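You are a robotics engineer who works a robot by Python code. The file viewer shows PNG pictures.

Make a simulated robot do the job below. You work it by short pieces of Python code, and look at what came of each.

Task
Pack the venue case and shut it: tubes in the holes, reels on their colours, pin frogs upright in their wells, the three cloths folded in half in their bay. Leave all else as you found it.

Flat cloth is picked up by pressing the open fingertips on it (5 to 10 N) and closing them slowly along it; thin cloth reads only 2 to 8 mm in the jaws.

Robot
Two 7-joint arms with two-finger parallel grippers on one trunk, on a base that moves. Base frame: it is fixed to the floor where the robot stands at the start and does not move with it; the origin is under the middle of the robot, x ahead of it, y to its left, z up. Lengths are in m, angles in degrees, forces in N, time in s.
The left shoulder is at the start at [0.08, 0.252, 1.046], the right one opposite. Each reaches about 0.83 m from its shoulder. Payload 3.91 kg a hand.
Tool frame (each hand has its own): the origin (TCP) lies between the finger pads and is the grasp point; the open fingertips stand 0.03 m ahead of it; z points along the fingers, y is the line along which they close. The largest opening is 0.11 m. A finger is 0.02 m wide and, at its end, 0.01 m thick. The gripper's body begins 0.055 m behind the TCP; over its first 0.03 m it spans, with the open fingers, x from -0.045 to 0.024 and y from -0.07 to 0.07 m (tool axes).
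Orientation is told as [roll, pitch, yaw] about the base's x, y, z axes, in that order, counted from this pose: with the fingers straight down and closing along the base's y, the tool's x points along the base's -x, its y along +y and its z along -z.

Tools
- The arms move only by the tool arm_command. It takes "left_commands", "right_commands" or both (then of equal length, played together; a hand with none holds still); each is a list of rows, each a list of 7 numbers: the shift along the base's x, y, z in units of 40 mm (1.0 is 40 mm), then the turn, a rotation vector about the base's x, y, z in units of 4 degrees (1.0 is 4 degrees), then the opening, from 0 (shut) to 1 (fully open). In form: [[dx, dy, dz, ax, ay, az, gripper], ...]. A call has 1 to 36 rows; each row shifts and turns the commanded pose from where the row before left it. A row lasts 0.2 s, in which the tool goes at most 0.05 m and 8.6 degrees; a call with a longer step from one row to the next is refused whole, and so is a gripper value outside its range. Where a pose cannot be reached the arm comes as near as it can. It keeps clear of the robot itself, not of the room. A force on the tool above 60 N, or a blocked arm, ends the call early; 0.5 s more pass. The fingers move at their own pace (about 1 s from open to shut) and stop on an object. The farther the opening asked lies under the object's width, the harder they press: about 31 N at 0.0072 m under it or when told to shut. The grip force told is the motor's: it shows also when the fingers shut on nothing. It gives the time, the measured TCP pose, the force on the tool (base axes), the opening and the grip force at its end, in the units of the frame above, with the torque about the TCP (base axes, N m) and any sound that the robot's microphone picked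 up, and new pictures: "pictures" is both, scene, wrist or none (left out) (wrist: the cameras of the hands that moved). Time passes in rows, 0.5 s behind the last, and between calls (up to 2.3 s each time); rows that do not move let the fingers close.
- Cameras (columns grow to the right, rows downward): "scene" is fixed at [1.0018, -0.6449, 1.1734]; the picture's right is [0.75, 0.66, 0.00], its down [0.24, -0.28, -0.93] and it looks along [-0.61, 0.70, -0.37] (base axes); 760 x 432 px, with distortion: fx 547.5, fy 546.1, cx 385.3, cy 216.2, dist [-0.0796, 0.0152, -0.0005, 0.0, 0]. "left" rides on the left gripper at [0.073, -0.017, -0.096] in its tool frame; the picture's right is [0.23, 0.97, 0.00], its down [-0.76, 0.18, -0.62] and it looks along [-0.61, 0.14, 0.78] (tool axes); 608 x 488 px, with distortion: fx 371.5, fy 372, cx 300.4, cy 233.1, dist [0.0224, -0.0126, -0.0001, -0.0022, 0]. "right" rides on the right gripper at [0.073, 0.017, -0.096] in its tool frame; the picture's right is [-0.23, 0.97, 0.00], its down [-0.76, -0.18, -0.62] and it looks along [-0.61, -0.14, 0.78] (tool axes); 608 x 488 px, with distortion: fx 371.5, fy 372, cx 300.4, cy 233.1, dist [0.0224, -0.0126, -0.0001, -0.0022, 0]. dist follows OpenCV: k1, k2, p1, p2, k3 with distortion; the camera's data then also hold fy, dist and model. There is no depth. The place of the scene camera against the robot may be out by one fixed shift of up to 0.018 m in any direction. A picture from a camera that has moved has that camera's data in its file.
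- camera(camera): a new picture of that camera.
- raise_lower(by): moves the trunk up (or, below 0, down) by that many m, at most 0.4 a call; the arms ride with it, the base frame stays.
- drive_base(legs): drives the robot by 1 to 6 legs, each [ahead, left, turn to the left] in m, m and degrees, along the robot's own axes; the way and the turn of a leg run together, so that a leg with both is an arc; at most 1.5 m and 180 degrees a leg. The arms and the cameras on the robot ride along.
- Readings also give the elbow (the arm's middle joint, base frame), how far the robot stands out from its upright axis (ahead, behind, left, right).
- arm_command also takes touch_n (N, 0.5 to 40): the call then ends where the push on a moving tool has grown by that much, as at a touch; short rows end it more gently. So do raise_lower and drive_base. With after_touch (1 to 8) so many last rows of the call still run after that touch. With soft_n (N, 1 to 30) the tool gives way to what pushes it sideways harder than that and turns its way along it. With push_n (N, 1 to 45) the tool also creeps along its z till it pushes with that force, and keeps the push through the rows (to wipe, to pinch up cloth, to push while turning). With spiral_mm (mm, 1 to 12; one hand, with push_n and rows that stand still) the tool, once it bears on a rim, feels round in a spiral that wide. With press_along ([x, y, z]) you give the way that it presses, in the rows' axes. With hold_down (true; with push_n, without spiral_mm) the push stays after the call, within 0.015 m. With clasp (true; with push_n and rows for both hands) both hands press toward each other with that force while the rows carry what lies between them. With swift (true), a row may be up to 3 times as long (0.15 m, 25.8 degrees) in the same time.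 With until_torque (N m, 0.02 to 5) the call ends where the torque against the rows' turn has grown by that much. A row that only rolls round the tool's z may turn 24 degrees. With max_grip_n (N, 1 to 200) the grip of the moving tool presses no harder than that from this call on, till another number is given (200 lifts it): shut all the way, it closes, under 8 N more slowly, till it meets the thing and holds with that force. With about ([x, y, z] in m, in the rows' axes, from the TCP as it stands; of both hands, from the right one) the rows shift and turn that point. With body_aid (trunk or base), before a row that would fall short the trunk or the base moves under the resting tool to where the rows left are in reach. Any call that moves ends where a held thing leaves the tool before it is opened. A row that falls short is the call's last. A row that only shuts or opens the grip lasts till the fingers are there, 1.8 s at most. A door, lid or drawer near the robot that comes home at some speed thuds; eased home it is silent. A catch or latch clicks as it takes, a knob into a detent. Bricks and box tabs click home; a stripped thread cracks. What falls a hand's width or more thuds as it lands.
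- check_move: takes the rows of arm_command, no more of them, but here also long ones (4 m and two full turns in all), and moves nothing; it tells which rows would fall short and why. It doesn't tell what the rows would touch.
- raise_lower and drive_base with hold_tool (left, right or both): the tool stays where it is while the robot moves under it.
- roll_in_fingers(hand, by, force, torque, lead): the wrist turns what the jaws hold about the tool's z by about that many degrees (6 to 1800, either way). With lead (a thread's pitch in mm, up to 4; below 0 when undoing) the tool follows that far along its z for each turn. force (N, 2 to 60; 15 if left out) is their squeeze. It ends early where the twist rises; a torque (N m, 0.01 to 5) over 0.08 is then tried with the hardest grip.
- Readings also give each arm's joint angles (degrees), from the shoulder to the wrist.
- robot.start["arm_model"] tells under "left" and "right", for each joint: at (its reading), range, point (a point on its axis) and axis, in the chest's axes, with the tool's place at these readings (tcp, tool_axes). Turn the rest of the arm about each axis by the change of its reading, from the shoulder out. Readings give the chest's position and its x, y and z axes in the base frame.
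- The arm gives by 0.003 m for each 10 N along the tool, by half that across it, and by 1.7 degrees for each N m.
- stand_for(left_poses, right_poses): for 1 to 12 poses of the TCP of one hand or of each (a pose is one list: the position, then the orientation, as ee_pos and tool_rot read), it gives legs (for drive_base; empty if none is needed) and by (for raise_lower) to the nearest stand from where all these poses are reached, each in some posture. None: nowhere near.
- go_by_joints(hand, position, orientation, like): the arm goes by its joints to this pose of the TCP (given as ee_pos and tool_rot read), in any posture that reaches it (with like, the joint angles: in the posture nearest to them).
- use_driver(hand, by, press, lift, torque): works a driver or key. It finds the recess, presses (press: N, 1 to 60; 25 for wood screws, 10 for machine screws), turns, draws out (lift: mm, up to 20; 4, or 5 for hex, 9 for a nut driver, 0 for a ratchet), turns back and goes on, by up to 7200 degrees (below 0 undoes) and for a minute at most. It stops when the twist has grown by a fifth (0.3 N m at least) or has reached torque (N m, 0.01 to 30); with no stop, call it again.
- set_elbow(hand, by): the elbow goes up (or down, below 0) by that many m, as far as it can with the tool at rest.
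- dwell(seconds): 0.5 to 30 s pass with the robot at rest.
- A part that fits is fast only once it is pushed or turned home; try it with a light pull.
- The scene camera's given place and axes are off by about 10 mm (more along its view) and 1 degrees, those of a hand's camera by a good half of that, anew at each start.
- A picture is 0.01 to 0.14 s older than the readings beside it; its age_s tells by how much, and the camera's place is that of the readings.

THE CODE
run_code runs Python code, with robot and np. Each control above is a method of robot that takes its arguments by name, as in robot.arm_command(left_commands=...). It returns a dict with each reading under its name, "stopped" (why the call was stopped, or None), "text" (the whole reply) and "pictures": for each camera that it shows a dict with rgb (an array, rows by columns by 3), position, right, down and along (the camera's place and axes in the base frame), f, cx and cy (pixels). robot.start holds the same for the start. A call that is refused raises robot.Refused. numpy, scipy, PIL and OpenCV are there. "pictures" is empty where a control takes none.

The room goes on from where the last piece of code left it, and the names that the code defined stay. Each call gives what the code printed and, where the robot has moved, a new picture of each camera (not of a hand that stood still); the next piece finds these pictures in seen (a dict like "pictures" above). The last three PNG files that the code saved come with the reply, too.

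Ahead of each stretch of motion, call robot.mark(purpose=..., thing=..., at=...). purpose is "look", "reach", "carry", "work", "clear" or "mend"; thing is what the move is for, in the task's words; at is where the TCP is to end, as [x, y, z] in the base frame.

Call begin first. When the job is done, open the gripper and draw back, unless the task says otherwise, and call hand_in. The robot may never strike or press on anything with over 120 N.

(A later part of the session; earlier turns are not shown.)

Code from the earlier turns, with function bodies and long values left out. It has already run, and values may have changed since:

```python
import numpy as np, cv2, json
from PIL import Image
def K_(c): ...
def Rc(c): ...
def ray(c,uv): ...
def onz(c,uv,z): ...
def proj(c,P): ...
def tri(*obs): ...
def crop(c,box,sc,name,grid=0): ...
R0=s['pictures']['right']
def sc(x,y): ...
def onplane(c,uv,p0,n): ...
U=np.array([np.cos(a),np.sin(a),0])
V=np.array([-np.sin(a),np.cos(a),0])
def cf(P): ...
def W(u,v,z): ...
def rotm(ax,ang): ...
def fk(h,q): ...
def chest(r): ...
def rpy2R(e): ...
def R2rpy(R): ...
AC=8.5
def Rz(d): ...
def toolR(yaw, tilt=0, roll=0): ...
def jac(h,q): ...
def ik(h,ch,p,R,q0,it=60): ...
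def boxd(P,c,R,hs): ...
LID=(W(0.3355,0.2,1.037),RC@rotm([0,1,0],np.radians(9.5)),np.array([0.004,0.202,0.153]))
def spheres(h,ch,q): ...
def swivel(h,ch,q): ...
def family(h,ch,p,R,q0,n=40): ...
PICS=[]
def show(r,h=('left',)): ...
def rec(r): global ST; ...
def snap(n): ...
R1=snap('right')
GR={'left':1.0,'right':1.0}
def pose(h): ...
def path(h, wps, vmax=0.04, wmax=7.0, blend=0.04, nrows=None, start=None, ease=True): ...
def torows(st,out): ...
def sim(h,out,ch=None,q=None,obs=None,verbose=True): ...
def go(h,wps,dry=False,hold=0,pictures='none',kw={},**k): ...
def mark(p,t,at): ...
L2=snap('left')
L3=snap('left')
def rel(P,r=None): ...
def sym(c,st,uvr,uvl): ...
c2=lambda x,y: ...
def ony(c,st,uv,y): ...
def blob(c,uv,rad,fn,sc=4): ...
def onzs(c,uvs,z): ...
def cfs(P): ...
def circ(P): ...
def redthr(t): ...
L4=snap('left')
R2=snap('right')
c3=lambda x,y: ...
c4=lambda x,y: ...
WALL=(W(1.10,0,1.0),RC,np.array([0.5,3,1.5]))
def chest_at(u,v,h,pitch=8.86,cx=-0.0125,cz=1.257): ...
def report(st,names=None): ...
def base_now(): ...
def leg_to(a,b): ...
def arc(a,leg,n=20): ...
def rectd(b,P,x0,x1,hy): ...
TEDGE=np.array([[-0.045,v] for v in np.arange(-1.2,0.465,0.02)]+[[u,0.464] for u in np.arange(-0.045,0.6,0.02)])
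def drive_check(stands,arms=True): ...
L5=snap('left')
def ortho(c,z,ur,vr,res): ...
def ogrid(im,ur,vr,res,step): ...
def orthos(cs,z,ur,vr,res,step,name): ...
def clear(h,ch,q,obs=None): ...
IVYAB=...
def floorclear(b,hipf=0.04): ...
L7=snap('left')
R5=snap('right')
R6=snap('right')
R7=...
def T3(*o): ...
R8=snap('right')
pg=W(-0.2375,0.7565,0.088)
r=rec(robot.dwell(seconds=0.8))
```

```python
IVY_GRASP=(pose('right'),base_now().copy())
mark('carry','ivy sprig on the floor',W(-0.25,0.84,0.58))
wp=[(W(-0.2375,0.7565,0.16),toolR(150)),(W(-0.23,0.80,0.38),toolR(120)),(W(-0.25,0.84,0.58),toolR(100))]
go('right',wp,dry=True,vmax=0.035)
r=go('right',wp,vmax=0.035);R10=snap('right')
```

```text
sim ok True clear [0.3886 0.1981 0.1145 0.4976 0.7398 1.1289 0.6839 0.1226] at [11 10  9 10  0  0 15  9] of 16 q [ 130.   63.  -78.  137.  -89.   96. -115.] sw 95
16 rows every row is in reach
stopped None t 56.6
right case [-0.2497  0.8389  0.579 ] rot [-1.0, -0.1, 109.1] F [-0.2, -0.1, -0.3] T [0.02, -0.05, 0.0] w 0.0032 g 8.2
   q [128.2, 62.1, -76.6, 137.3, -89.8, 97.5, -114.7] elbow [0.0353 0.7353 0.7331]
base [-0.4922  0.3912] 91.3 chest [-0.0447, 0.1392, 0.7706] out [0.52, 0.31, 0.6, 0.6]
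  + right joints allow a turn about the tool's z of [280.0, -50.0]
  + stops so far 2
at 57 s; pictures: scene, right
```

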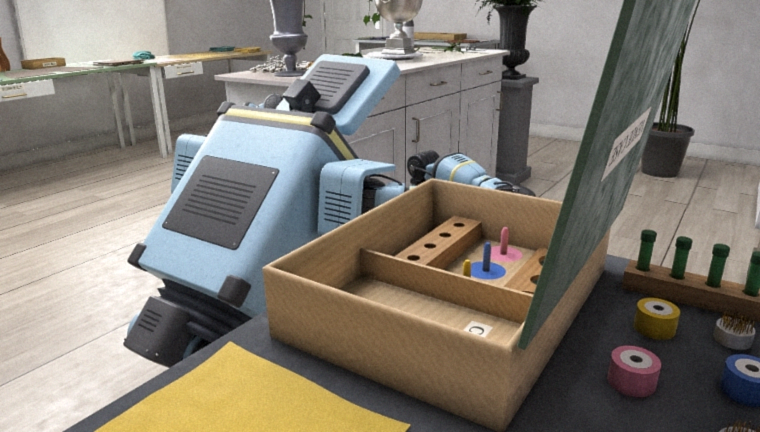

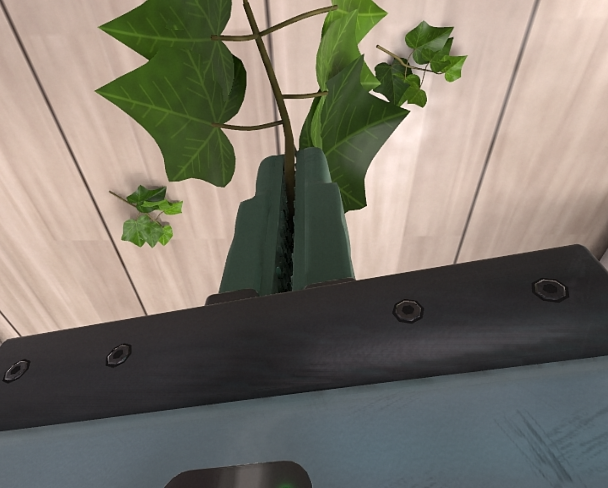

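```python
from scipy.interpolate import PchipInterpolator as PC
_z=[0.7705,0.8516,1.0564,1.257];_fx=PC(_z,[0.137,0.114,0.063,-0.0125]);_fp=PC(_z,[47.6,44.5,33.2,8.86])
def chest_at(u,v,h,cz=1.257):
    R=Rz(h+AC); return W(u,v,0)+R@np.array([float(_fx(cz)),0,cz]), R@rotm([0,1,0],np.radians(float(_fp(cz))))
IVY=IVYAB
T={'tube1':(W(.363,.396,.865),toolR(-135,30)),'tube4':(W(.504,.396,.865),toolR(-90,30)),'hole1':(W(.084,.358,.875),toolR(-90,30)),'hole4':(W(.084,.21,.875),toolR(-90,30)),
'preel':(W(.397,.147,.835),toolR(-160,10)),'yreel':(W(.40,.274,.835),toolR(-160,10)),'breel':(W(.506,.193,.835),toolR(-100,10)),'ppeg':(W(.162,.355,.845),toolR(-90,10)),'ypeg':(W(.162,.23,.845),toolR(-90,10)),
'frog1':(W(.49,.299,.825),toolR(-100,10)),'frog2':(W(.50,.089,.825),toolR(-100,10)),'frog3':(W(.40,.03,.825),toolR(-160,10)),'well1':(W(.245,.355,.85),toolR(-45,12)),'well3':(W(.245,.23,.85),toolR(-20,12))}
def report(st,names=None,sws=(50,65,80,95,110)):
    ch=chest_at(*st);print(st,'shoulder',cf(ch[0]+ch[1]@[.02,.252,0]),'floor',floorclear(st[:3]).round(3))
    for n,(p,R) in T.items():
        if names and n not in names: continue
        F=[]
        for q0 in([80,50,-80,100,100,-70,0.],[50,70,-60,90,100,-60,0.]):
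            F+=family('left',ch,p,R,np.array(q0))
        if not F: print('  ',n,'no');continue
        F.sort(key=lambda q:swivel('left',ch,q))
        sw=np.array([swivel('left',ch,q) for q in F]);cl=np.array([clear('left',ch,q,(LID,WALL)) for q in F])
        print('  %6s'%n,' '.join(('%4.0f/%-4.0f'%(1000*np.interp(a,sw,cl[:,0]),1000*np.interp(a,sw,cl[:,1])) if sw.min()<=a<=sw.max() else '    -    ') for a in sws),F[np.argmin(abs(sw-85))].round())
A_=['tube1','tube4','hole1','hole4','ppeg','ypeg','well1','well3','frog1','yreel'];B_=['preel','yreel','breel','frog1','frog2','frog3']
for cz in(1.06,1.16):
    report((-0.2,0.685,-72,cz),A_);report((-0.03,0.75,-112,cz),B_)
```

```text
(-0.2, 0.685, -72, 1.06) shoulder [0.064  0.688  1.0491] floor [0.288 0.105 0.289 0.113 0.218]
   tube1   21/123    21/119    21/117      -         -     [ 57.  92. -29. 107. 114. -65. -54.]
   tube4  107/24    107/24    107/24       -         -     [ 86.  93. -58.  93. 101. -56. -20.]
   hole1 no
   hole4   60/273    24/237     3/217    -4/214    -1/229  [128.  40. -98. 118.  64. -70.  65.]
   yreel     -       18/89     24/89     28/89     27/89   [125.  60. -98.  75. 102. -81. -75.]
    ppeg     -       45/182    39/162    36/160    37/176  [ 129.   61. -100.  132.   81.  -78.   54.]
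    ypeg   27/251     6/219    -4/201   -11/199    -9/213  [128.  45. -99. 105.  85. -76.  44.]
   frog1     -       69/36     75/36     78/36     77/36   [121.  65. -94.  69.  96. -75. -25.]
   well1     -        4/172     4/154     4/152     4/167  [ 130.   68. -101.  127.   78.  -84.   87.]
   well3   15/242    -6/213   -20/197   -23/195   -24/207  [ 128.   46. -100.   98.   81.  -87.  104.]
(-0.03, 0.75, -112, 1.06) shoulder [0.1742 0.5826 1.0491] floor [0.377 0.166 0.295 0.091 0.183]
   preel   14/87     27/65     27/54       -         -     [111.  96. -84.  90.  99. -78. -55.]
   yreel   30/67     30/45     30/34     30/35     30/47   [121. 117. -94. 115.  96. -78. -51.]
   breel   69/20     87/20     97/20    100/20       -     [120. 109. -93.  91.  92. -75.  -6.]
   frog1   95/36     98/32     98/25     98/28     98/36   [121. 127. -96. 112.  89. -73.  -3.]
   frog2   17/26     24/26     31/26     34/26     32/26   [ 88.  89. -61.  66.  94. -74. -12.]
   frog3     -      -43/89    -33/89    -29/89    -30/89   [118.  72. -91.  53. 101. -81. -69.]
(-0.2, 0.685, -72, 1.16) shoulder [0.0539 0.7192 1.1523] floor [0.288 0.105 0.289 0.113 0.218]
   tube1     -         -       21/118    21/121    21/124  [ 63.  81. -55.  96. 107. -59. -59.]
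   tube4   95/24    107/24    107/24    107/24    107/24   [ 59.  81. -50.  83.  97. -48. -24.]
   hole1   70/244    68/211    85/192    98/192   112/211  [ 104.   52. -106.  137.   39.  -70.   78.]
   hole4   72/290    41/257    28/240    31/238    45/253  [ 106.   37. -101.  107.   53.  -61.   64.]
   yreel   -7/89      5/89      9/89     10/89      8/89   [ 98.  50. -89.  58.  98. -75. -83.]
    ppeg     -       46/193    47/180    51/184    58/205  [100.  57. -97. 121.  67. -72.  50.]
    ypeg   38/268    19/242    18/229    17/230    25/244  [103.  40. -97.  93.  76. -69.  39.]
   frog1   47/36     55/36     59/36     60/36     58/36   [ 95.  54. -86.  51.  94. -67. -33.]
   well1     -        4/180     4/170     4/176     4/197  [ 99.  62. -95. 116.  65. -76.  85.]
   well3   20/260    11/237     1/226    -1/227     3/241  [103.  40. -96.  85.  72. -79. 100.]
(-0.03, 0.75, -112, 1.16) shoulder [0.1864 0.613  1.1523] floor [0.377 0.166 0.295 0.091 0.183]
   preel     -         -       27/61     27/64     27/78   [ 34.  81. -24.  79.  92. -71. -58.]
   yreel   30/46     30/31     30/27     30/35     30/55   [ 133.  111. -126.  107.   86.  -70.  -51.]
   breel   65/20     89/20    102/20    108/20       -     [ 149.  104. -138.   82.   84.  -66.   -6.]
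   frog1   98/21     98/12     98/13     98/25     98/36   [ 128.  120. -121.  104.   78.  -65.   -0.]
   frog2  -14/26      1/26     12/26     17/26     16/26   [ 67.  76. -55.  51.  91. -66. -16.]
   frog3  -57/89    -55/89    -51/89    -50/89    -51/89   [ 92.  56. -79.  25. 101. -75. -82.]
at 57 s; pictures: none, as the robot has not moved
```

```python
mark('reach','tubes',np.array(ST['left_ee_pos'])+[0,0,0.39])
r=rec(robot.raise_lower(by=0.39));show(r,('left','right'));print(r['chest axes'])
Q=(-0.2,0.685,-72+360)
legs=drive_check([(-0.37,0.57,200),Q])
legs2=drive_check([(-0.40,0.52,-30),(-0.2,0.685,-72)])
```

```text
stopped None t 61.8
left case [-0.7472  0.7516  1.1044] rot [0.4, 34.8, 119.6] F [-0.1, 0.4, 0.2] T [-0.02, 0.0, -0.04] w 0.11 g 0.1
   q [113.2, 54.0, -67.9, 108.4, 132.7, -115.0, 89.5] elbow [-1.0003  0.6594  1.1541]
right case [-0.2496  0.8393  0.9677] rot [-1.0, 0.0, 109.2] F [-0.2, 0.3, 0.2] T [-0.03, -0.04, 0.0] w 0.0032 g 8.5
   q [94.2, 51.5, -62.9, 117.9, -97.6, 105.7, -127.3] elbow [0.0004 0.6787 1.0821]
base [-0.4923  0.3913] 91.3 chest [-0.0286, 0.0437, 1.16] out [0.53, 0.28, 0.58, 0.57]
  + stops so far 2
[[-0.1519, 0.8906, -0.4286], [-0.9858, -0.1681, 0.0], [-0.0721, 0.4225, 0.9035]]
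[ -0.     -0.253 108.7  ] ivy,leg,edge [0.325 0.11  0.342 0.115 0.131]  left [0.628 0.378 0.413 0.887 0.113 0.582 0.457 0.453] right [0.379 0.254 0.292 0.545 0.66  1.037 0.273 0.324]
[-0.197  0.113 88.   ] ivy,leg,edge [0.288 0.074 0.265 0.004 0.068]  left [-0.013  0.211  0.306  0.181  0.138  0.572  1.01   0.336] right [0.549 0.269 0.3   0.824 0.315 0.755 0.275 0.386]
[   0.176    0.077 -121.3  ] ivy,leg,edge [0.37  0.108 0.381 0.197 0.269]  left [0.21  0.258 0.34  0.404 0.546 1.026 0.327 0.376] right [0.211 0.134 0.23  0.475 0.171 0.53  0.696 0.26 ]
[ -0.002   0.265 -42.   ] ivy,leg,edge [0.281 0.082 0.289 0.113 0.218]  left [0.016 0.244 0.325 0.181 0.876 0.916 0.833 0.376] right [0.406 0.164 0.236 0.68  0.159 0.53  0.798 0.381]
at 62 s; pictures: scene, right, left
```

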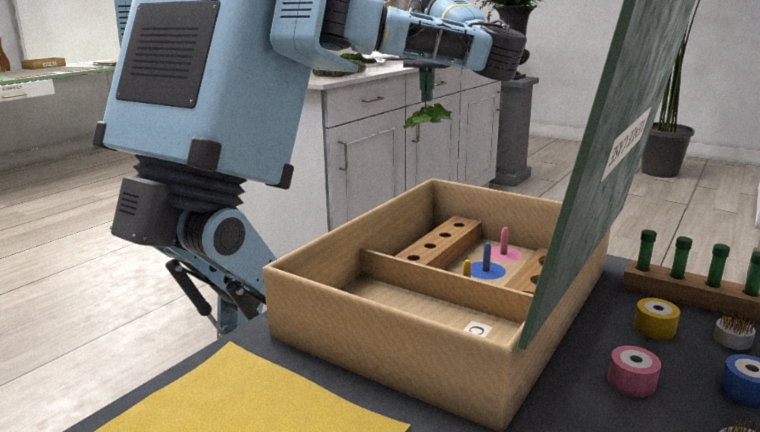

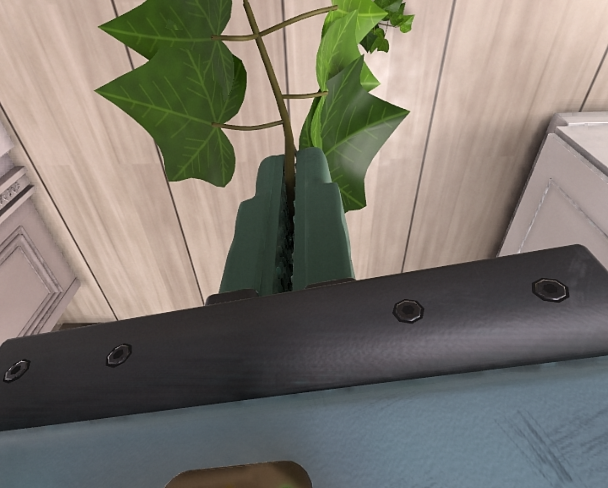

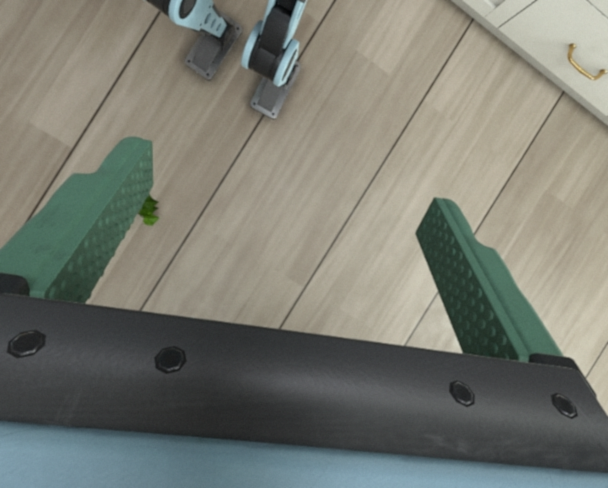

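```python
def ride(P,R,stand):
    # the pose that, at the present stand, becomes (P,R) once the base is at stand
    a=base_now();T=Rz(a[2]-stand[2]);return W(a[0],a[1],0)+T@(P-W(stand[0],stand[1],0)),T@R
def go2(wl,wr,dry=False,kw={},**k):
    n=max(len(path('left',wl,**k)[1]),len(path('right',wr,**k)[1]))
    sl,ol=path('left',wl,nrows=n,**k);sr,or_=path('right',wr,nrows=n,**k);a=dict(left_commands=torows(sl,ol),right_commands=torows(sr,or_))
    if dry:
        ql=sim('left',ol)[0];qr=sim('right',or_)[0];print(n,robot.check_move(**a)['text']);return ql,qr
    r=rec(robot.arm_command(**a,pictures='none',**kw));GR['left']=a['left_commands'][-1][6];GR['right']=a['right_commands'][-1][6];show(r,('left','right'));return r
Q=(-0.2,0.685,-72)
Pl,Rl=ride(W(0.40,0.58,1.02),toolR(-90,20),Q);print(cf(Pl))
wl=[(Pl,Rl,0.33)];wr=[(pose('right')[0]+[0,-0.02,0.07],None)]
ql,qr=go2(wl,wr,dry=True)
_ST=ST;ST=dict(ST);ST['left_joint angles']=ql;ST['right_joint angles']=qr
legs=drive_check([(-0.40,0.52,-30),Q]);ST=_ST
```

```text
[-1.0368  0.6642  1.02  ]
sim ok False clear [1.0245 0.7353 0.731  1.288  0.3952 0.8752 0.4608 0.7584] at [ 0  0  0  0 10 10  0  0] of 11 q [111. 121. -79. 124. 101. -76. -14.] sw 92
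sim ok True clear [0.3794 0.2545 0.2929 0.5446 0.6602 1.0365 0.6972 0.3247] at [0 0 0 1 0 0 0 0] of 11 q [ 101.   51.  -59.  120.  -88.  113. -122.] sw 109
11 every row is in reach
[   0.176    0.077 -121.3  ] ivy,leg,edge [0.37  0.108 0.381 0.197 0.269]  left [0.464 0.407 0.414 0.426 0.395 0.875 0.251 0.446] right [0.214 0.17  0.266 0.472 0.177 0.527 0.719 0.298]
[ -0.002   0.265 -42.   ] ivy,leg,edge [0.281 0.082 0.289 0.113 0.218]  left [0.158 0.262 0.309 0.128 0.889 1.195 0.73  0.407] right [0.433 0.232 0.308 0.695 0.162 0.527 0.798 0.429]
at 62 s; pictures: scene
```

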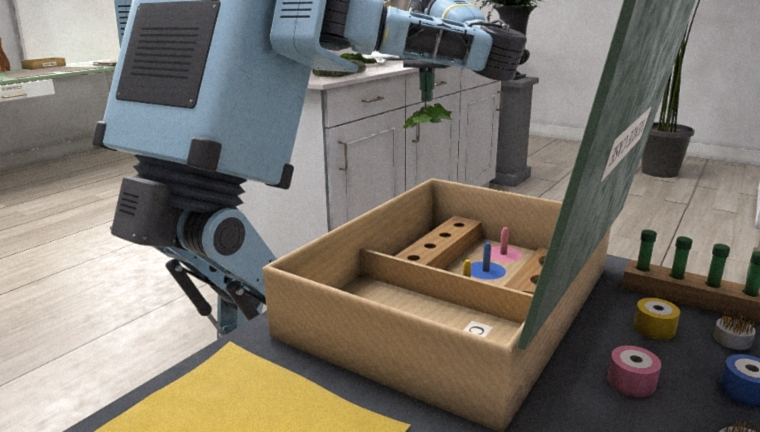

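```python
print([cf(onz(L7,uv,0))[:2] for uv in[(418,0),(480,50),(608,150)]])
```

```text
[array([-0.8623, -0.1763]), array([-1.1533, -0.1707]), array([-1.8149, -0.1663])]
at 62 s; pictures: none, as the robot has not moved
```

```python
mark('reach','tubes',W(0.40,0.58,1.02))
r=go2(wl,wr)
legs=drive_check([(-0.40,0.52,-30),Q])
r=rec(robot.drive_base(legs=legs));show(r,('left','right'));L10=snap('left');R11=snap('right')
```

```text
stopped None t 64.5
left case [-1.0367  0.6635  1.0216] rot [0.1, -20.0, 81.9] F [-0.3, 0.1, -0.1] T [0.0, -0.03, -0.01] w 0.036 g 0.1
   q [117.5, 120.5, -81.3, 124.5, 99.6, -79.6, -13.6] elbow [-1.0412  0.2965  1.1489]
right case [-0.2523  0.8197  1.0395] rot [-1.0, -0.1, 109.1] F [0.0, 0.1, -0.3] T [0.0, -0.01, -0.01] w 0.0032 g 8.0
   q [114.3, 54.2, -73.4, 120.4, -83.3, 104.6, -122.6] elbow [0.0091 0.6803 1.1529]
base [-0.4922  0.3912] 91.3 chest [-0.0285, 0.0442, 1.1582] out [0.47, 0.29, 0.63, 0.58]
  + left joints allow a turn about the tool's z of [160.0, -190.0]
  + right joints allow a turn about the tool's z of [290.0, -50.0]
  + stops so far 2
[   0.176    0.077 -121.3  ] ivy,leg,edge [0.37  0.108 0.381 0.197 0.269]  left [0.464 0.406 0.413 0.427 0.397 0.877 0.253 0.444] right [0.214 0.206 0.302 0.466 0.163 0.521 0.72  0.332]
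[ -0.002   0.265 -42.   ] ivy,leg,edge [0.281 0.082 0.289 0.113 0.218]  left [0.159 0.264 0.31  0.129 0.889 1.196 0.725 0.405] right [0.433 0.235 0.31  0.695 0.15  0.521 0.798 0.431]
stopped stopped in leg 2: the robot was blocked (base on something outside, behind, 0.07 m up); the commanded pose is now the measured one t 77.3
left case [0.284  0.7509 1.021 ] rot [0.1, -20.0, -59.6] F [0.0, 0.2, 0.2] T [-0.05, -0.02, 0.01] w 0.036 g 0.0
   q [117.4, 120.5, -81.3, 124.6, 99.6, -79.5, -13.4] elbow [0.0599 1.0409 1.1491]
right case [-0.2324  0.1408  1.0394] rot [-1.0, -0.1, -32.4] F [0.2, -0.1, 0.0] T [0.0, 0.04, 0.01] w 0.0032 g 7.8
   q [114.2, 54.2, -73.4, 120.4, -83.3, 104.5, -122.5] elbow [-0.5238  0.0865  1.1529]
base [-0.3136  0.6243] -50.4 chest [0.1506, 0.2296, 1.1581] out [0.47, 0.29, 0.63, 0.58]
  + stops so far 3
  + stopped in leg 2 the robot was blocked (base on something outside, behind, 0.07 m up); the commanded pose is now the measured one
at 77 s; pictures: scene, right, left
```

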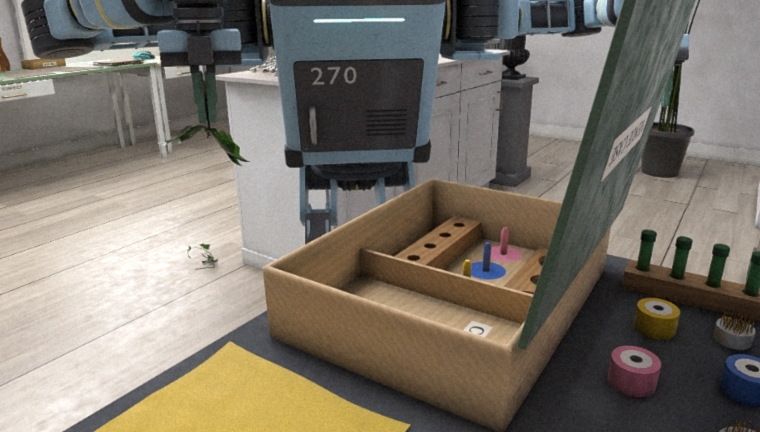

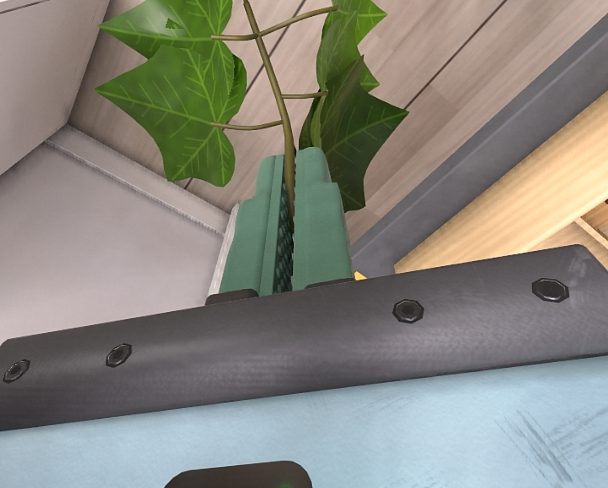

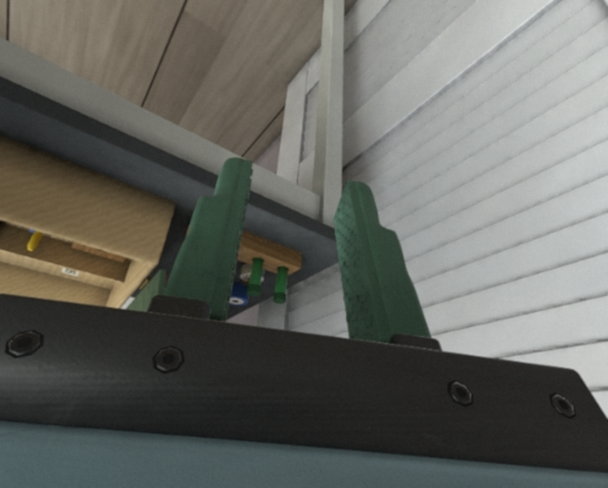

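```python
import glob
fs=sorted(glob.glob('pics/*'));print(len(fs),fs[:60])
crop(R6,(330,20,430,110),9,'r0.png',10)
crop(R5,(320,0,400,65),11,'r1.png',10)
crop(L2,(420,15,500,90),11,'l0.png',10)
```

```text
184 ['pics/000_left.json', 'pics/000_left.png', 'pics/000_right.json', 'pics/000_right.png', 'pics/000_scene.json', 'pics/000_scene.png', 'pics/001_left.json', 'pics/001_left.png', 'pics/001_right.json', 'pics/001_right.png', 'pics/001_scene.json', 'pics/001_scene.png', 'pics/005_left.json', 'pics/005_left.png', 'pics/005_right.json', 'pics/005_right.png', 'pics/005_scene.json', 'pics/005_scene.png', 'pics/006_scene.json', 'pics/006_scene.png', 'pics/007_left.json', 'pics/007_left.png', 'pics/008_right.json', 'pics/008_right.png', 'pics/009_left.json', 'pics/009_left.png', 'pics/009_right.json', 'pics/009_right.png', 'pics/009_scene.json', 'pics/009_scene.png', 'pics/010_scene.json', 'pics/010_scene.png', 'pics/012_left.json', 'pics/012_left.png', 'pics/012_right.json', 'pics/012_right.png', 'pics/012_scene.json', 'pics/012_scene.png', 'pics/014_left.json', 'pics/014_left.png', 'pics/015_left.json', 'pics/015_left.png', 'pics/015_right.json', 'pics/015_right.png', 'pics/015_scene.json', 'pics/015_scene.png', 'pics/018_left.json', 'pics/018_left.png', 'pics/019_left.json', 'pics/019_left.png', 'pics/019_right.json', 'pics/019_right.png', 'pics/019_scene.json', 'pics/019_scene.png', 'pics/021_left.json', 'pics/021_left.png', 'pics/022_scene.json', 'pics/022_scene.png', 'pics/023_right.json', 'pics/023_right.png']
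at 77 s; pictures: r0.png, r1.png, l0.png
```

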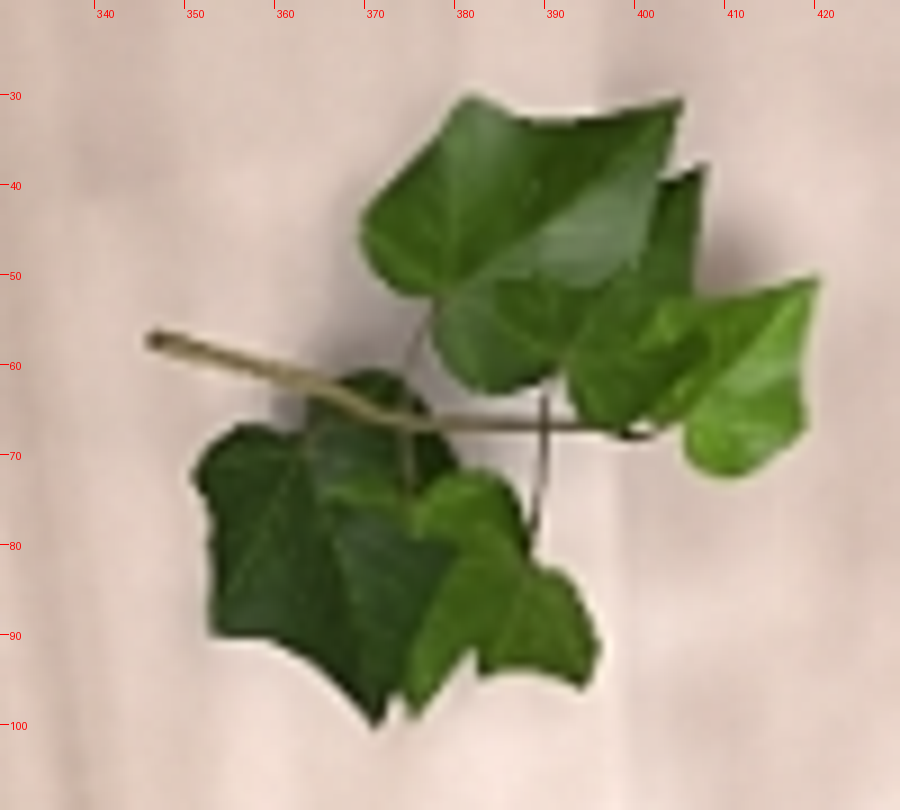

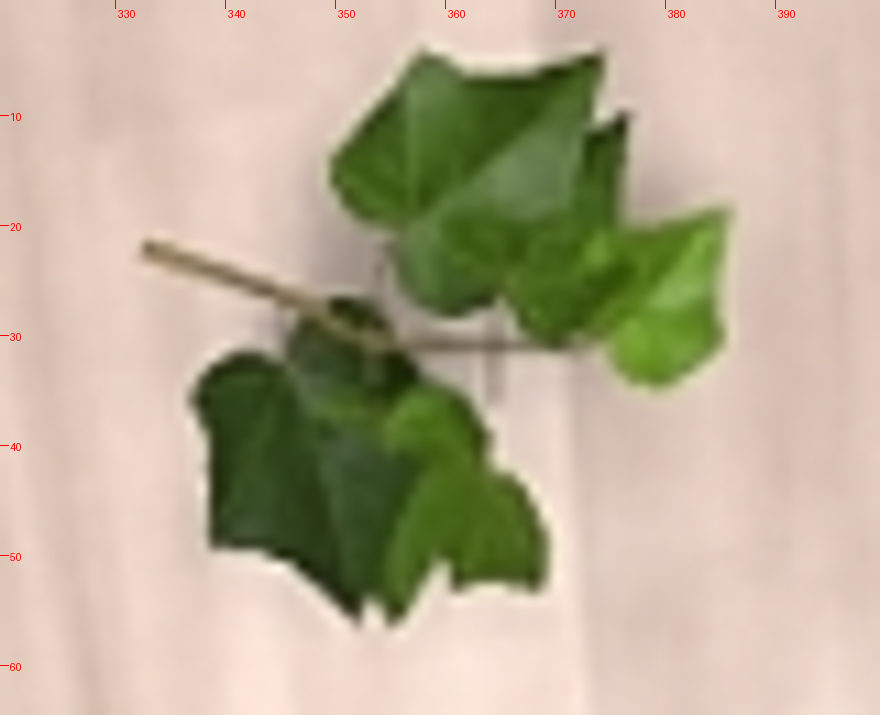

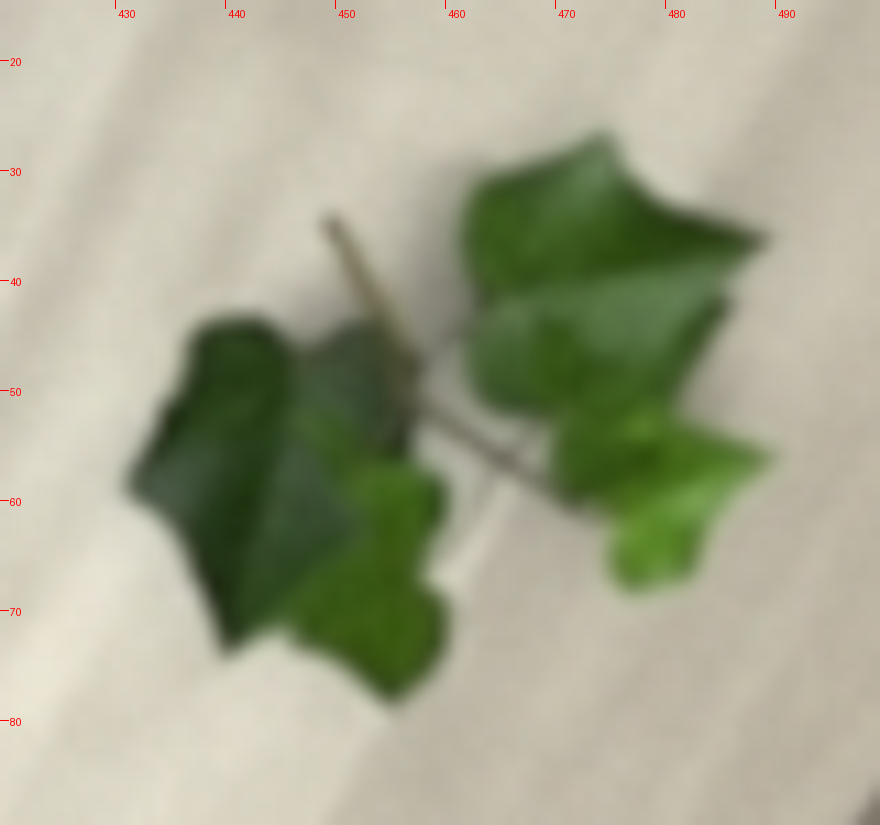

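```python
print('stem end',T3((R6,(347,57.3)),(R5,(333,22)),(L2,(449.5,34.5))),T3((R6,(347,57.3)),(R5,(333,22))),T3((R6,(347,57.3)),(L3,(374,130))))
print('node',T3((R6,(374.5,66.3)),(R5,(353.5,30.7)),(L2,(457,50))))
print('leaf a',T3((R6,(382,30)),(R5,(358,4.5)),(L2,(474.5,26.5))))
print('leaf b',T3((R6,(405,30.7)),(R5,(374,4.5)),(L2,(489.5,36.3))))
print('leaf lobe',T3((R6,(369.5,44.5)),(R5,(349.5,15)),(L2,(462.5,32))))
print('dark',T3((R6,(353,90)),(R5,(338.7,49)),(L2,(431,58.5))))
print('dark lobe',T3((R6,(351,71.5)),(R5,(337,35.5)),(L2,(438,44))))
def loadpic(n):
    c=json.load(open('pics/%s.json'%n));c={k:(np.array(v) if isinstance(v,list) else v) for k,v in c.items()};c['rgb']=np.array(Image.open('pics/%s.png'%n).convert('RGB'));return c
print([f for f in fs if 'scene.png' in f])
crop(R1,(380,0,608,110),5,'r0.png',10)
crop(L10,(150,0,450,340),3,'l0.png',20)
```

```text
stem end (array([-0.3536,  0.9072,  0.0612]), [0.0053, 0.006, 0.0113]) (array([-0.3541,  0.9002,  0.0672]), [0.0003, 0.0003]) (array([-0.3525,  0.9019,  0.0873]), [0.0066, 0.0066])
node (array([-0.4111,  0.9484,  0.0182]), [0.0059, 0.0052, 0.0111])
leaf a (array([-0.4348,  0.8897, -0.0079]), [0.0069, 0.0056, 0.0125])
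leaf b (array([-0.4774,  0.8964,  0.0115]), [0.0066, 0.0055, 0.012])
leaf lobe (array([-0.406 ,  0.9079,  0.0049]), [0.0063, 0.0049, 0.0112])
dark (array([-0.3616,  0.9923,  0.0019]), [0.0053, 0.0059, 0.0112])
dark lobe (array([-0.3626,  0.9546, -0.0034]), [0.006, 0.0049, 0.0108])
['pics/000_scene.png', 'pics/001_scene.png', 'pics/005_scene.png', 'pics/006_scene.png', 'pics/009_scene.png', 'pics/010_scene.png', 'pics/012_scene.png', 'pics/015_scene.png', 'pics/019_scene.png', 'pics/022_scene.png', 'pics/024_scene.png', 'pics/025_scene.png', 'pics/028_scene.png', 'pics/029_scene.png', 'pics/032_scene.png', 'pics/033_scene.png', 'pics/036_scene.png', 'pics/040_scene.png', 'pics/044_scene.png', 'pics/049_scene.png', 'pics/054_scene.png', 'pics/058_scene.png', 'pics/061_scene.png', 'pics/065_scene.png', 'pics/067_scene.png', 'pics/069_scene.png', 'pics/071_scene.png', 'pics/074_scene.png']
at 77 s; pictures: r0.png, l0.png
```

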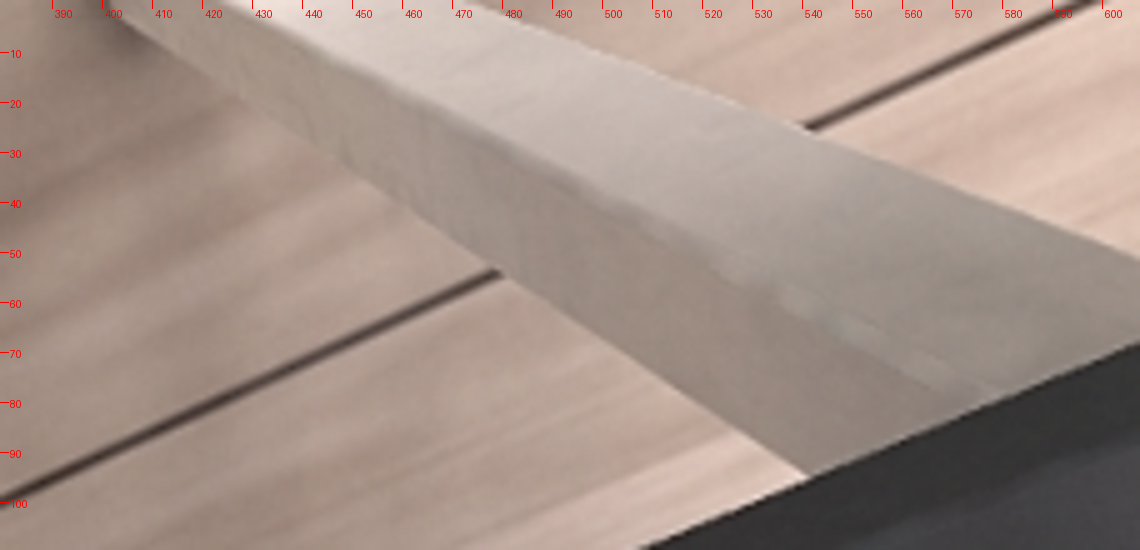

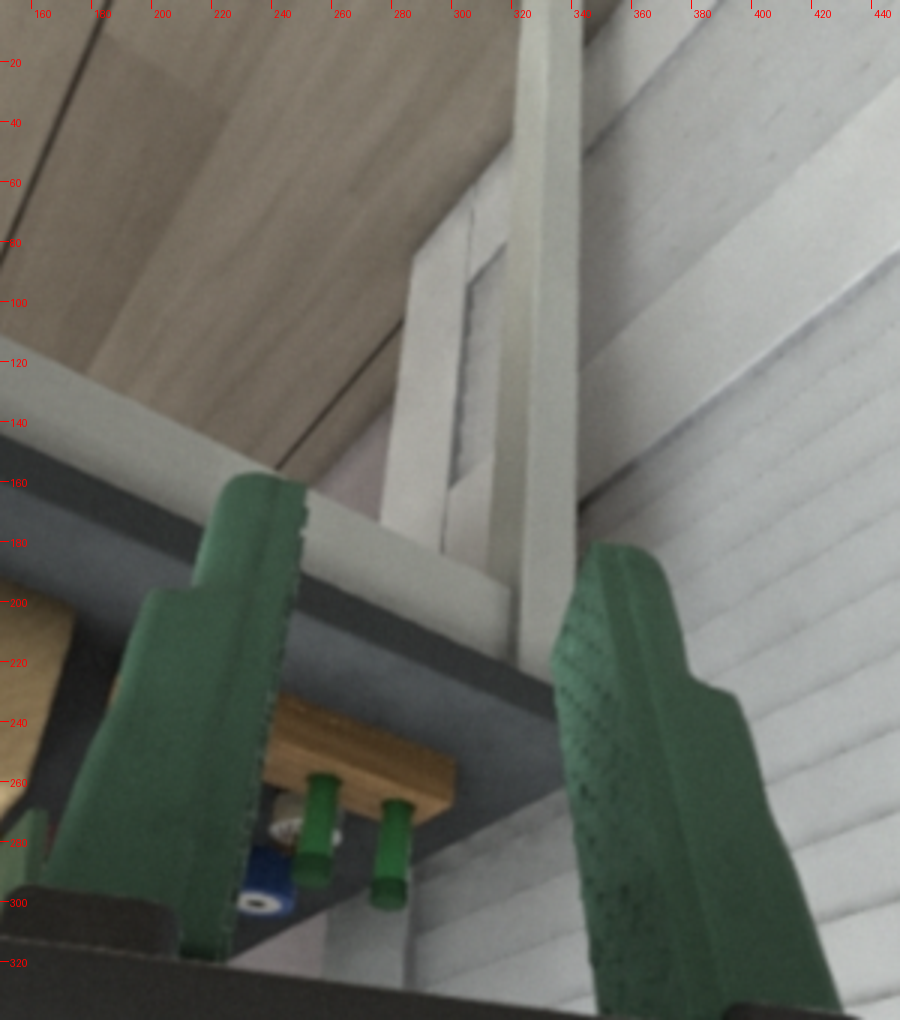

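```python
def az_tri(*obs):
    A=[];b=[]
    for c,uv in obs:
        o,d=ray(c,uv);o=cf(o)[:2];d=np.array([d@U,d@V]);n=np.array([-d[1],d[0]])/np.linalg.norm(d);A.append(n);b.append(n@o)
    A=np.array(A);b=np.array(b);x=np.linalg.lstsq(A,b,rcond=None)[0];return x,A@x-b
print('leg front-left',az_tri((R1,(541,26)),(R1,(607,51)),(R2,(508,14)),(L3,(160,190.5)),(L4,(160,189))))
print('leg front-right',az_tri((R1,(520,48)),(R1,(578,78)),(R2,(476,29)),(R0,(608,28))))
STEM=np.array([[-0.354,0.903],[-0.40,0.94],[0.17,1.16]])
LEGP=np.array([[-0.018,0.452],[0.03,0.452],[-0.018,0.405],[0.51,0.452],[-0.018,-0.575],[0.03,-0.575]])
def floorclear(b,hipf=0.06):
    cd=lambda P:np.linalg.norm(P-np.array(b[:2]),axis=1).min()
    return np.array([cd(STEM),cd(LEGP),rectd(b,TEDGE,-0.25,hipf,0.175)])
def at_sw(ch,p,R,sw=85):
    F=[]
    for q0 in([100,60,-90,100,90,-70,30.],[30,80,-30,100,90,-60,0.]):
        F+=family('left',ch,p,R,np.array(q0),n=14)
        if F and min(abs(swivel('left',ch,q)-sw) for q in F)<5:break
    if not F: return None
    return min(F,key=lambda q:abs(swivel('left',ch,q)-sw))
TT={'well3':(W(.245,.23,.85),toolR(-30,15)),'well1':(W(.245,.355,.85),toolR(-45,15)),'ypeg':(W(.162,.23,.845),toolR(-90,10)),'ppeg':(W(.162,.355,.845),toolR(-90,10))}
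for b in[(-0.08,0.78),(-0.06,0.88),(-0.265,0.61)]:
  for h in((-60,-90,-120,-140,-160) if b[0]>-0.2 else(-50,-65,-80)):
    ch=chest_at(*b,h,1.158);o=''
    for n,(p,R) in TT.items():
        q=at_sw(ch,p,R)
        o+=' %s:'%n+('no' if q is None else '%.0f(sw%.0f)'%(1000*clear('left',ch,q,(LID,))[0],swivel('left',ch,q)))
    print(b,h,floorclear((*b,h)).round(3),cf(ch[0]+ch[1]@[.02,.252,0]).round(2),o)
```

```text
leg front-left (array([-0.0197,  0.4402]), array([ 0.0002,  0.0005, -0.0006,  0.0009, -0.0009]))
leg front-right (array([-0.0178,  0.4063]), array([-0.0008, -0.0004,  0.0012,  0.    ]))
(-0.08, 0.78) -60 [0.3   0.334 0.231] [0.16 0.87 1.15]  well3:17(sw85) well1:7(sw85) ypeg:54(sw87) ppeg:47(sw85)
(-0.08, 0.78) -90 [0.3   0.334 0.256] [0.17 0.73 1.15]  well3:-41(sw86) well1:-7(sw86) ypeg:-27(sw87) ppeg:-4(sw83)
(-0.08, 0.78) -120 [0.3   0.334 0.177] [0.11 0.61 1.15]  well3:-41(sw86) well1:2(sw86) ypeg:-36(sw80) ppeg:-11(sw71)
(-0.08, 0.78) -140 [0.3   0.334 0.144] [0.05 0.56 1.15]  well3:-31(sw86) well1:7(sw50) ypeg:-21(sw84) ppeg:no
(-0.08, 0.78) -160 [0.3   0.334 0.135] [-0.04  0.53  1.15]  well3:17(sw31) well1:no ypeg:74(sw36) ppeg:no
(-0.06, 0.88) -60 [0.295 0.43  0.308] [0.18 0.97 1.15]  well3:no well1:7(sw85) ypeg:no ppeg:76(sw86)
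(-0.06, 0.88) -90 [0.295 0.43  0.356] [0.19 0.83 1.15]  well3:1(sw87) well1:7(sw87) ypeg:22(sw83) ppeg:27(sw83)
(-0.06, 0.88) -120 [0.295 0.43  0.277] [0.13 0.71 1.15]  well3:-39(sw85) well1:4(sw86) ypeg:-21(sw85) ppeg:6(sw79)
(-0.06, 0.88) -140 [0.295 0.43  0.244] [0.07 0.66 1.15]  well3:-24(sw85) well1:7(sw85) ypeg:-11(sw84) ppeg:33(sw84)
(-0.06, 0.88) -160 [0.295 0.43  0.231] [-0.02  0.63  1.15]  well3:17(sw67) well1:7(sw24) ypeg:30(sw72) ppeg:76(sw33)
(-0.265, 0.61) -50 [0.306 0.293 0.193] [-0.04  0.74  1.15]  well3:17(sw83) well1:7(sw83) ypeg:66(sw85) ppeg:76(sw84)
(-0.265, 0.61) -65 [0.306 0.293 0.165] [-0.02  0.67  1.15]  well3:17(sw86) well1:7(sw86) ypeg:41(sw83) ppeg:73(sw85)
(-0.265, 0.61) -80 [0.306 0.293 0.123] [-0.01  0.61  1.15]  well3:7(sw85) well1:7(sw81) ypeg:21(sw85) ppeg:69(sw84)
at 77 s; pictures: none, as the robot has not moved
```

```python
LEGP=np.array([[-0.0197,0.440],[0.025,0.44],[-0.018,0.405],[0.51,0.44],[-0.018,-0.575],[0.03,-0.575]])
T.update({'tube2':(W(.41,.396,.865),toolR(-100,20)),'tube4':(W(.504,.396,.865),toolR(-90,20)),'hole1':(W(.084,.358,.875),toolR(-90,20)),'hole4':(W(.084,.21,.875),toolR(-90,20))})
Q0=(-0.258,0.620,-62)
report((*Q0,1.158),['tube1','tube2','tube4','hole1','hole4'])
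legs=drive_check([Q0])
```

```text
(-0.258, 0.62, -62, 1.158) shoulder [-0.0136  0.6971  1.1502] floor [0.299 0.299 0.178]
   tube1     -       21/124    21/124    21/124    21/124  [ 88.  73. -78.  84. 113. -65. -72.]
   tube4  104/24    106/24    106/24    106/24    106/24   [ 96.  66. -84.  62. 100. -62. -37.]
   hole1     -      111/249   113/235   119/240   129/262  [ 104.   54. -101.  134.   56.  -69.   58.]
   hole4  100/325    72/296    59/281    59/282    69/297  [106.  34. -98. 103.  67. -65.  47.]
   tube2     -       15/114    15/114    15/114    15/114  [ 90.  74. -80.  87.  94. -60. -28.]
[  0.035   0.044 -11.6  ] ivy,leg,edge [0.282 0.299 0.178]  left [0.196 0.283 0.323 0.177 0.978 1.229 0.931 0.394] right [0.495 0.268 0.329 0.758 0.201 0.659 0.864 0.428]
at 77 s; pictures: none, as the robot has not moved
```

```python
mark('reach','tubes',W(0.46,0.50,0.98))
r=rec(robot.drive_base(legs=legs));show(r,('left',));L11=snap('left')
wp=[(W(0.455,0.50,0.97),toolR(-92,15),0.45)]
go('left',wp,dry=True)
```

```text
stopped None t 78.8
left case [0.3535 0.6271 1.0207] rot [0.1, -19.9, -70.8] F [0.1, -0.2, -0.2] T [0.01, 0.01, 0.0] w 0.036 g 0.0
   q [117.4, 120.5, -81.3, 124.6, 99.6, -79.5, -13.3] elbow [0.1897 0.9557 1.1489]
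base [-0.2593  0.6193] -61.4 chest [0.2003, 0.228, 1.1581] out [0.47, 0.29, 0.63, 0.58]
  + stops so far 3
sim ok True clear [0.0917 0.1923 0.2357 0.0722 0.9797 1.1065 1.0202 0.395 ] at [5 5 5 5 0 5 0 0] of 6 q [113.  90. -87.  93.  97. -77. -27.] sw 91
6 rows every row is in reach
at 79 s; pictures: scene, right, left
```

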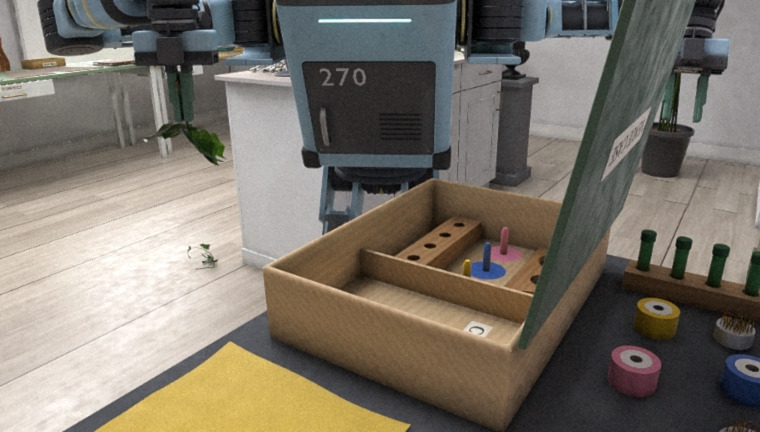

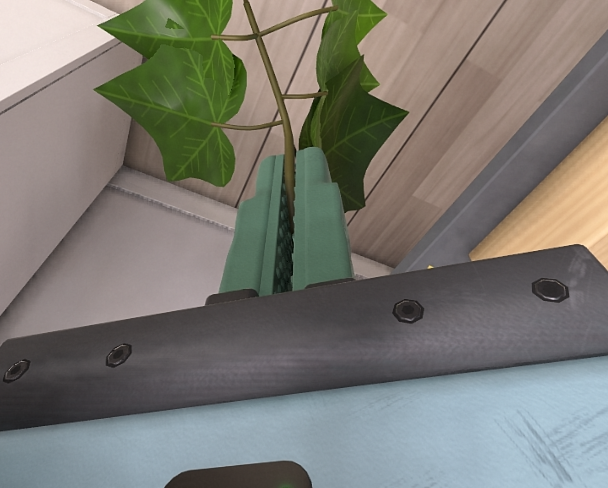

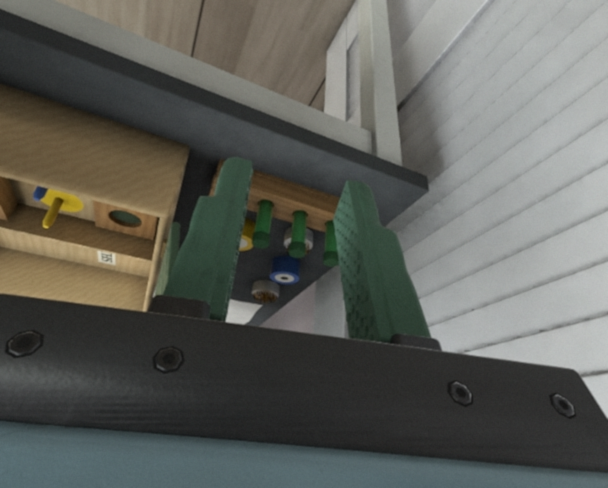

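```python
print(cf(onz(L11,(428,190),0.79)),cf(onz(L11,(262,325),0.79)))
r=go('left',wp);L12=snap('left');crop(L12,(100,0,520,350),3,'l0.png',20)
```

```text
[0.5796 0.449  0.79  ] [ 0.57   -0.1739  0.79  ]
stopped None t 80.5
left case [0.4548 0.4999 0.9701] rot [0.0, -15.0, -83.4] F [0.0, 0.2, -0.3] T [-0.05, 0.01, 0.01] w 0.049 g 0.0
   q [109.4, 89.6, -83.1, 93.3, 96.9, -77.4, -27.3] elbow [0.3011 0.8159 1.1501]
base [-0.2591  0.6193] -61.4 chest [0.1998, 0.2282, 1.1581] out [0.48, 0.29, 0.67, 0.58]
  + left joints allow a turn about the tool's z of [140.0, -200.0]
  + stops so far 3
at 80 s; pictures: scene, left, l0.png
```

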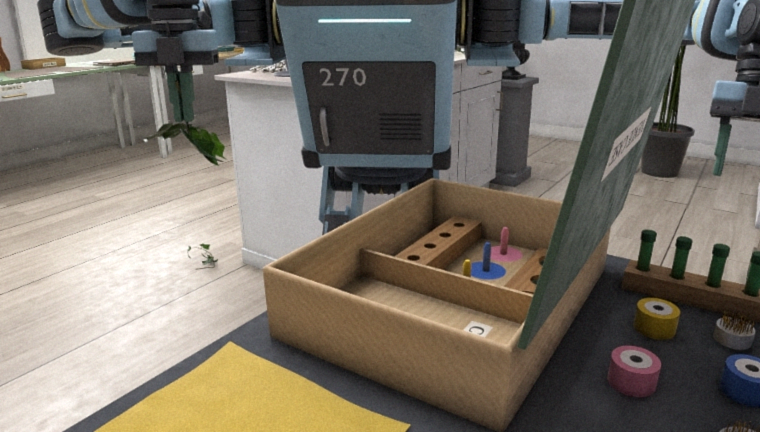

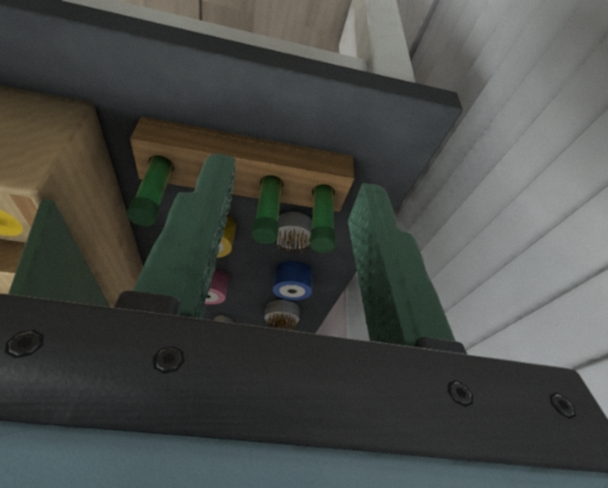

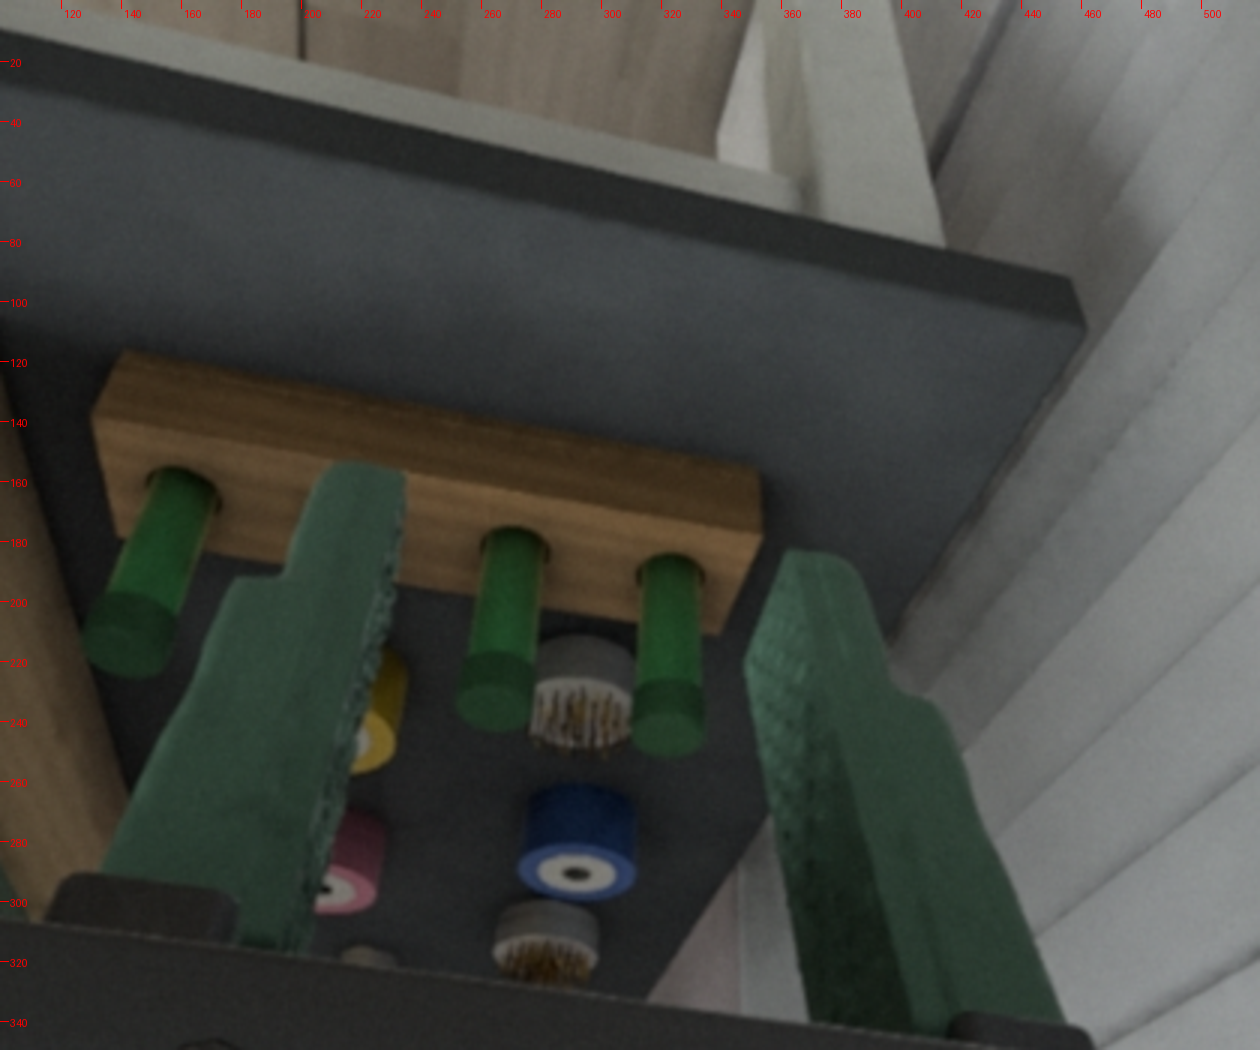

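```python
def tpose(c):
    st=c['st'];h=c['name'];return np.array(st[h+'_ee_pos']),rpy2R(st[h+'_tool_rot'])
def mount(c):
    p,R=tpose(c);return R.T@(np.array(c['position'])-p),R.T@Rc(c)
for c in(PICS[1],L5,L10,L12): print(mount(c))
def draw_fingers(c,box,sc,name):
    p,R=tpose(c);w=c['st'][c['name']+'_grip_width'];im=cv2.resize(c['rgb'][box[1]:box[3],box[0]:box[2]],None,fx=sc,fy=sc,interpolation=cv2.INTER_CUBIC)
    for sg in(1,-1):
        for P in([[.01,sg*w/2,-.04],[.01,sg*w/2,.03],[-.01,sg*w/2,.03],[-.01,sg*w/2,-.04]],[[.01,sg*w/2,.03],[.01,sg*(w/2+.01),.03],[.01,sg*(w/2+.01),0.005]]):
            uv=(proj(c,p+np.array(P)@R.T)-box[:2]+.5)*sc;cv2.polylines(im,[uv.astype(np.int32)],False,(255,0,0),1)
    Image.fromarray(im).save(name)
draw_fingers(L5,(40,110,540,360),3,'l0.png');draw_fingers(L10,(140,130,440,350),4,'l1.png')
```

```text
(array([ 0.0733, -0.0162, -0.0947]), array([[ 0.2279, -0.7618, -0.6066],
       [ 0.9737,  0.1784,  0.1417],
       [ 0.0004, -0.6229,  0.7823]]))
(array([ 0.0728, -0.0164, -0.0944]), array([[ 0.2281, -0.7612, -0.607 ],
       [ 0.9736,  0.1786,  0.1417],
       [ 0.0006, -0.6233,  0.7819]]))
(array([ 0.0739, -0.0171, -0.0952]), array([[ 0.2284, -0.762 , -0.6061],
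       [ 0.9736,  0.1782,  0.1429],
       [-0.0009, -0.6225,  0.7825]]))
(array([ 0.0737, -0.0177, -0.095 ]), array([[ 0.228 , -0.7617, -0.6064],
       [ 0.9737,  0.1784,  0.1421],
       [-0.0001, -0.6229,  0.7823]]))
at 80 s; pictures: l0.png, l1.png
```

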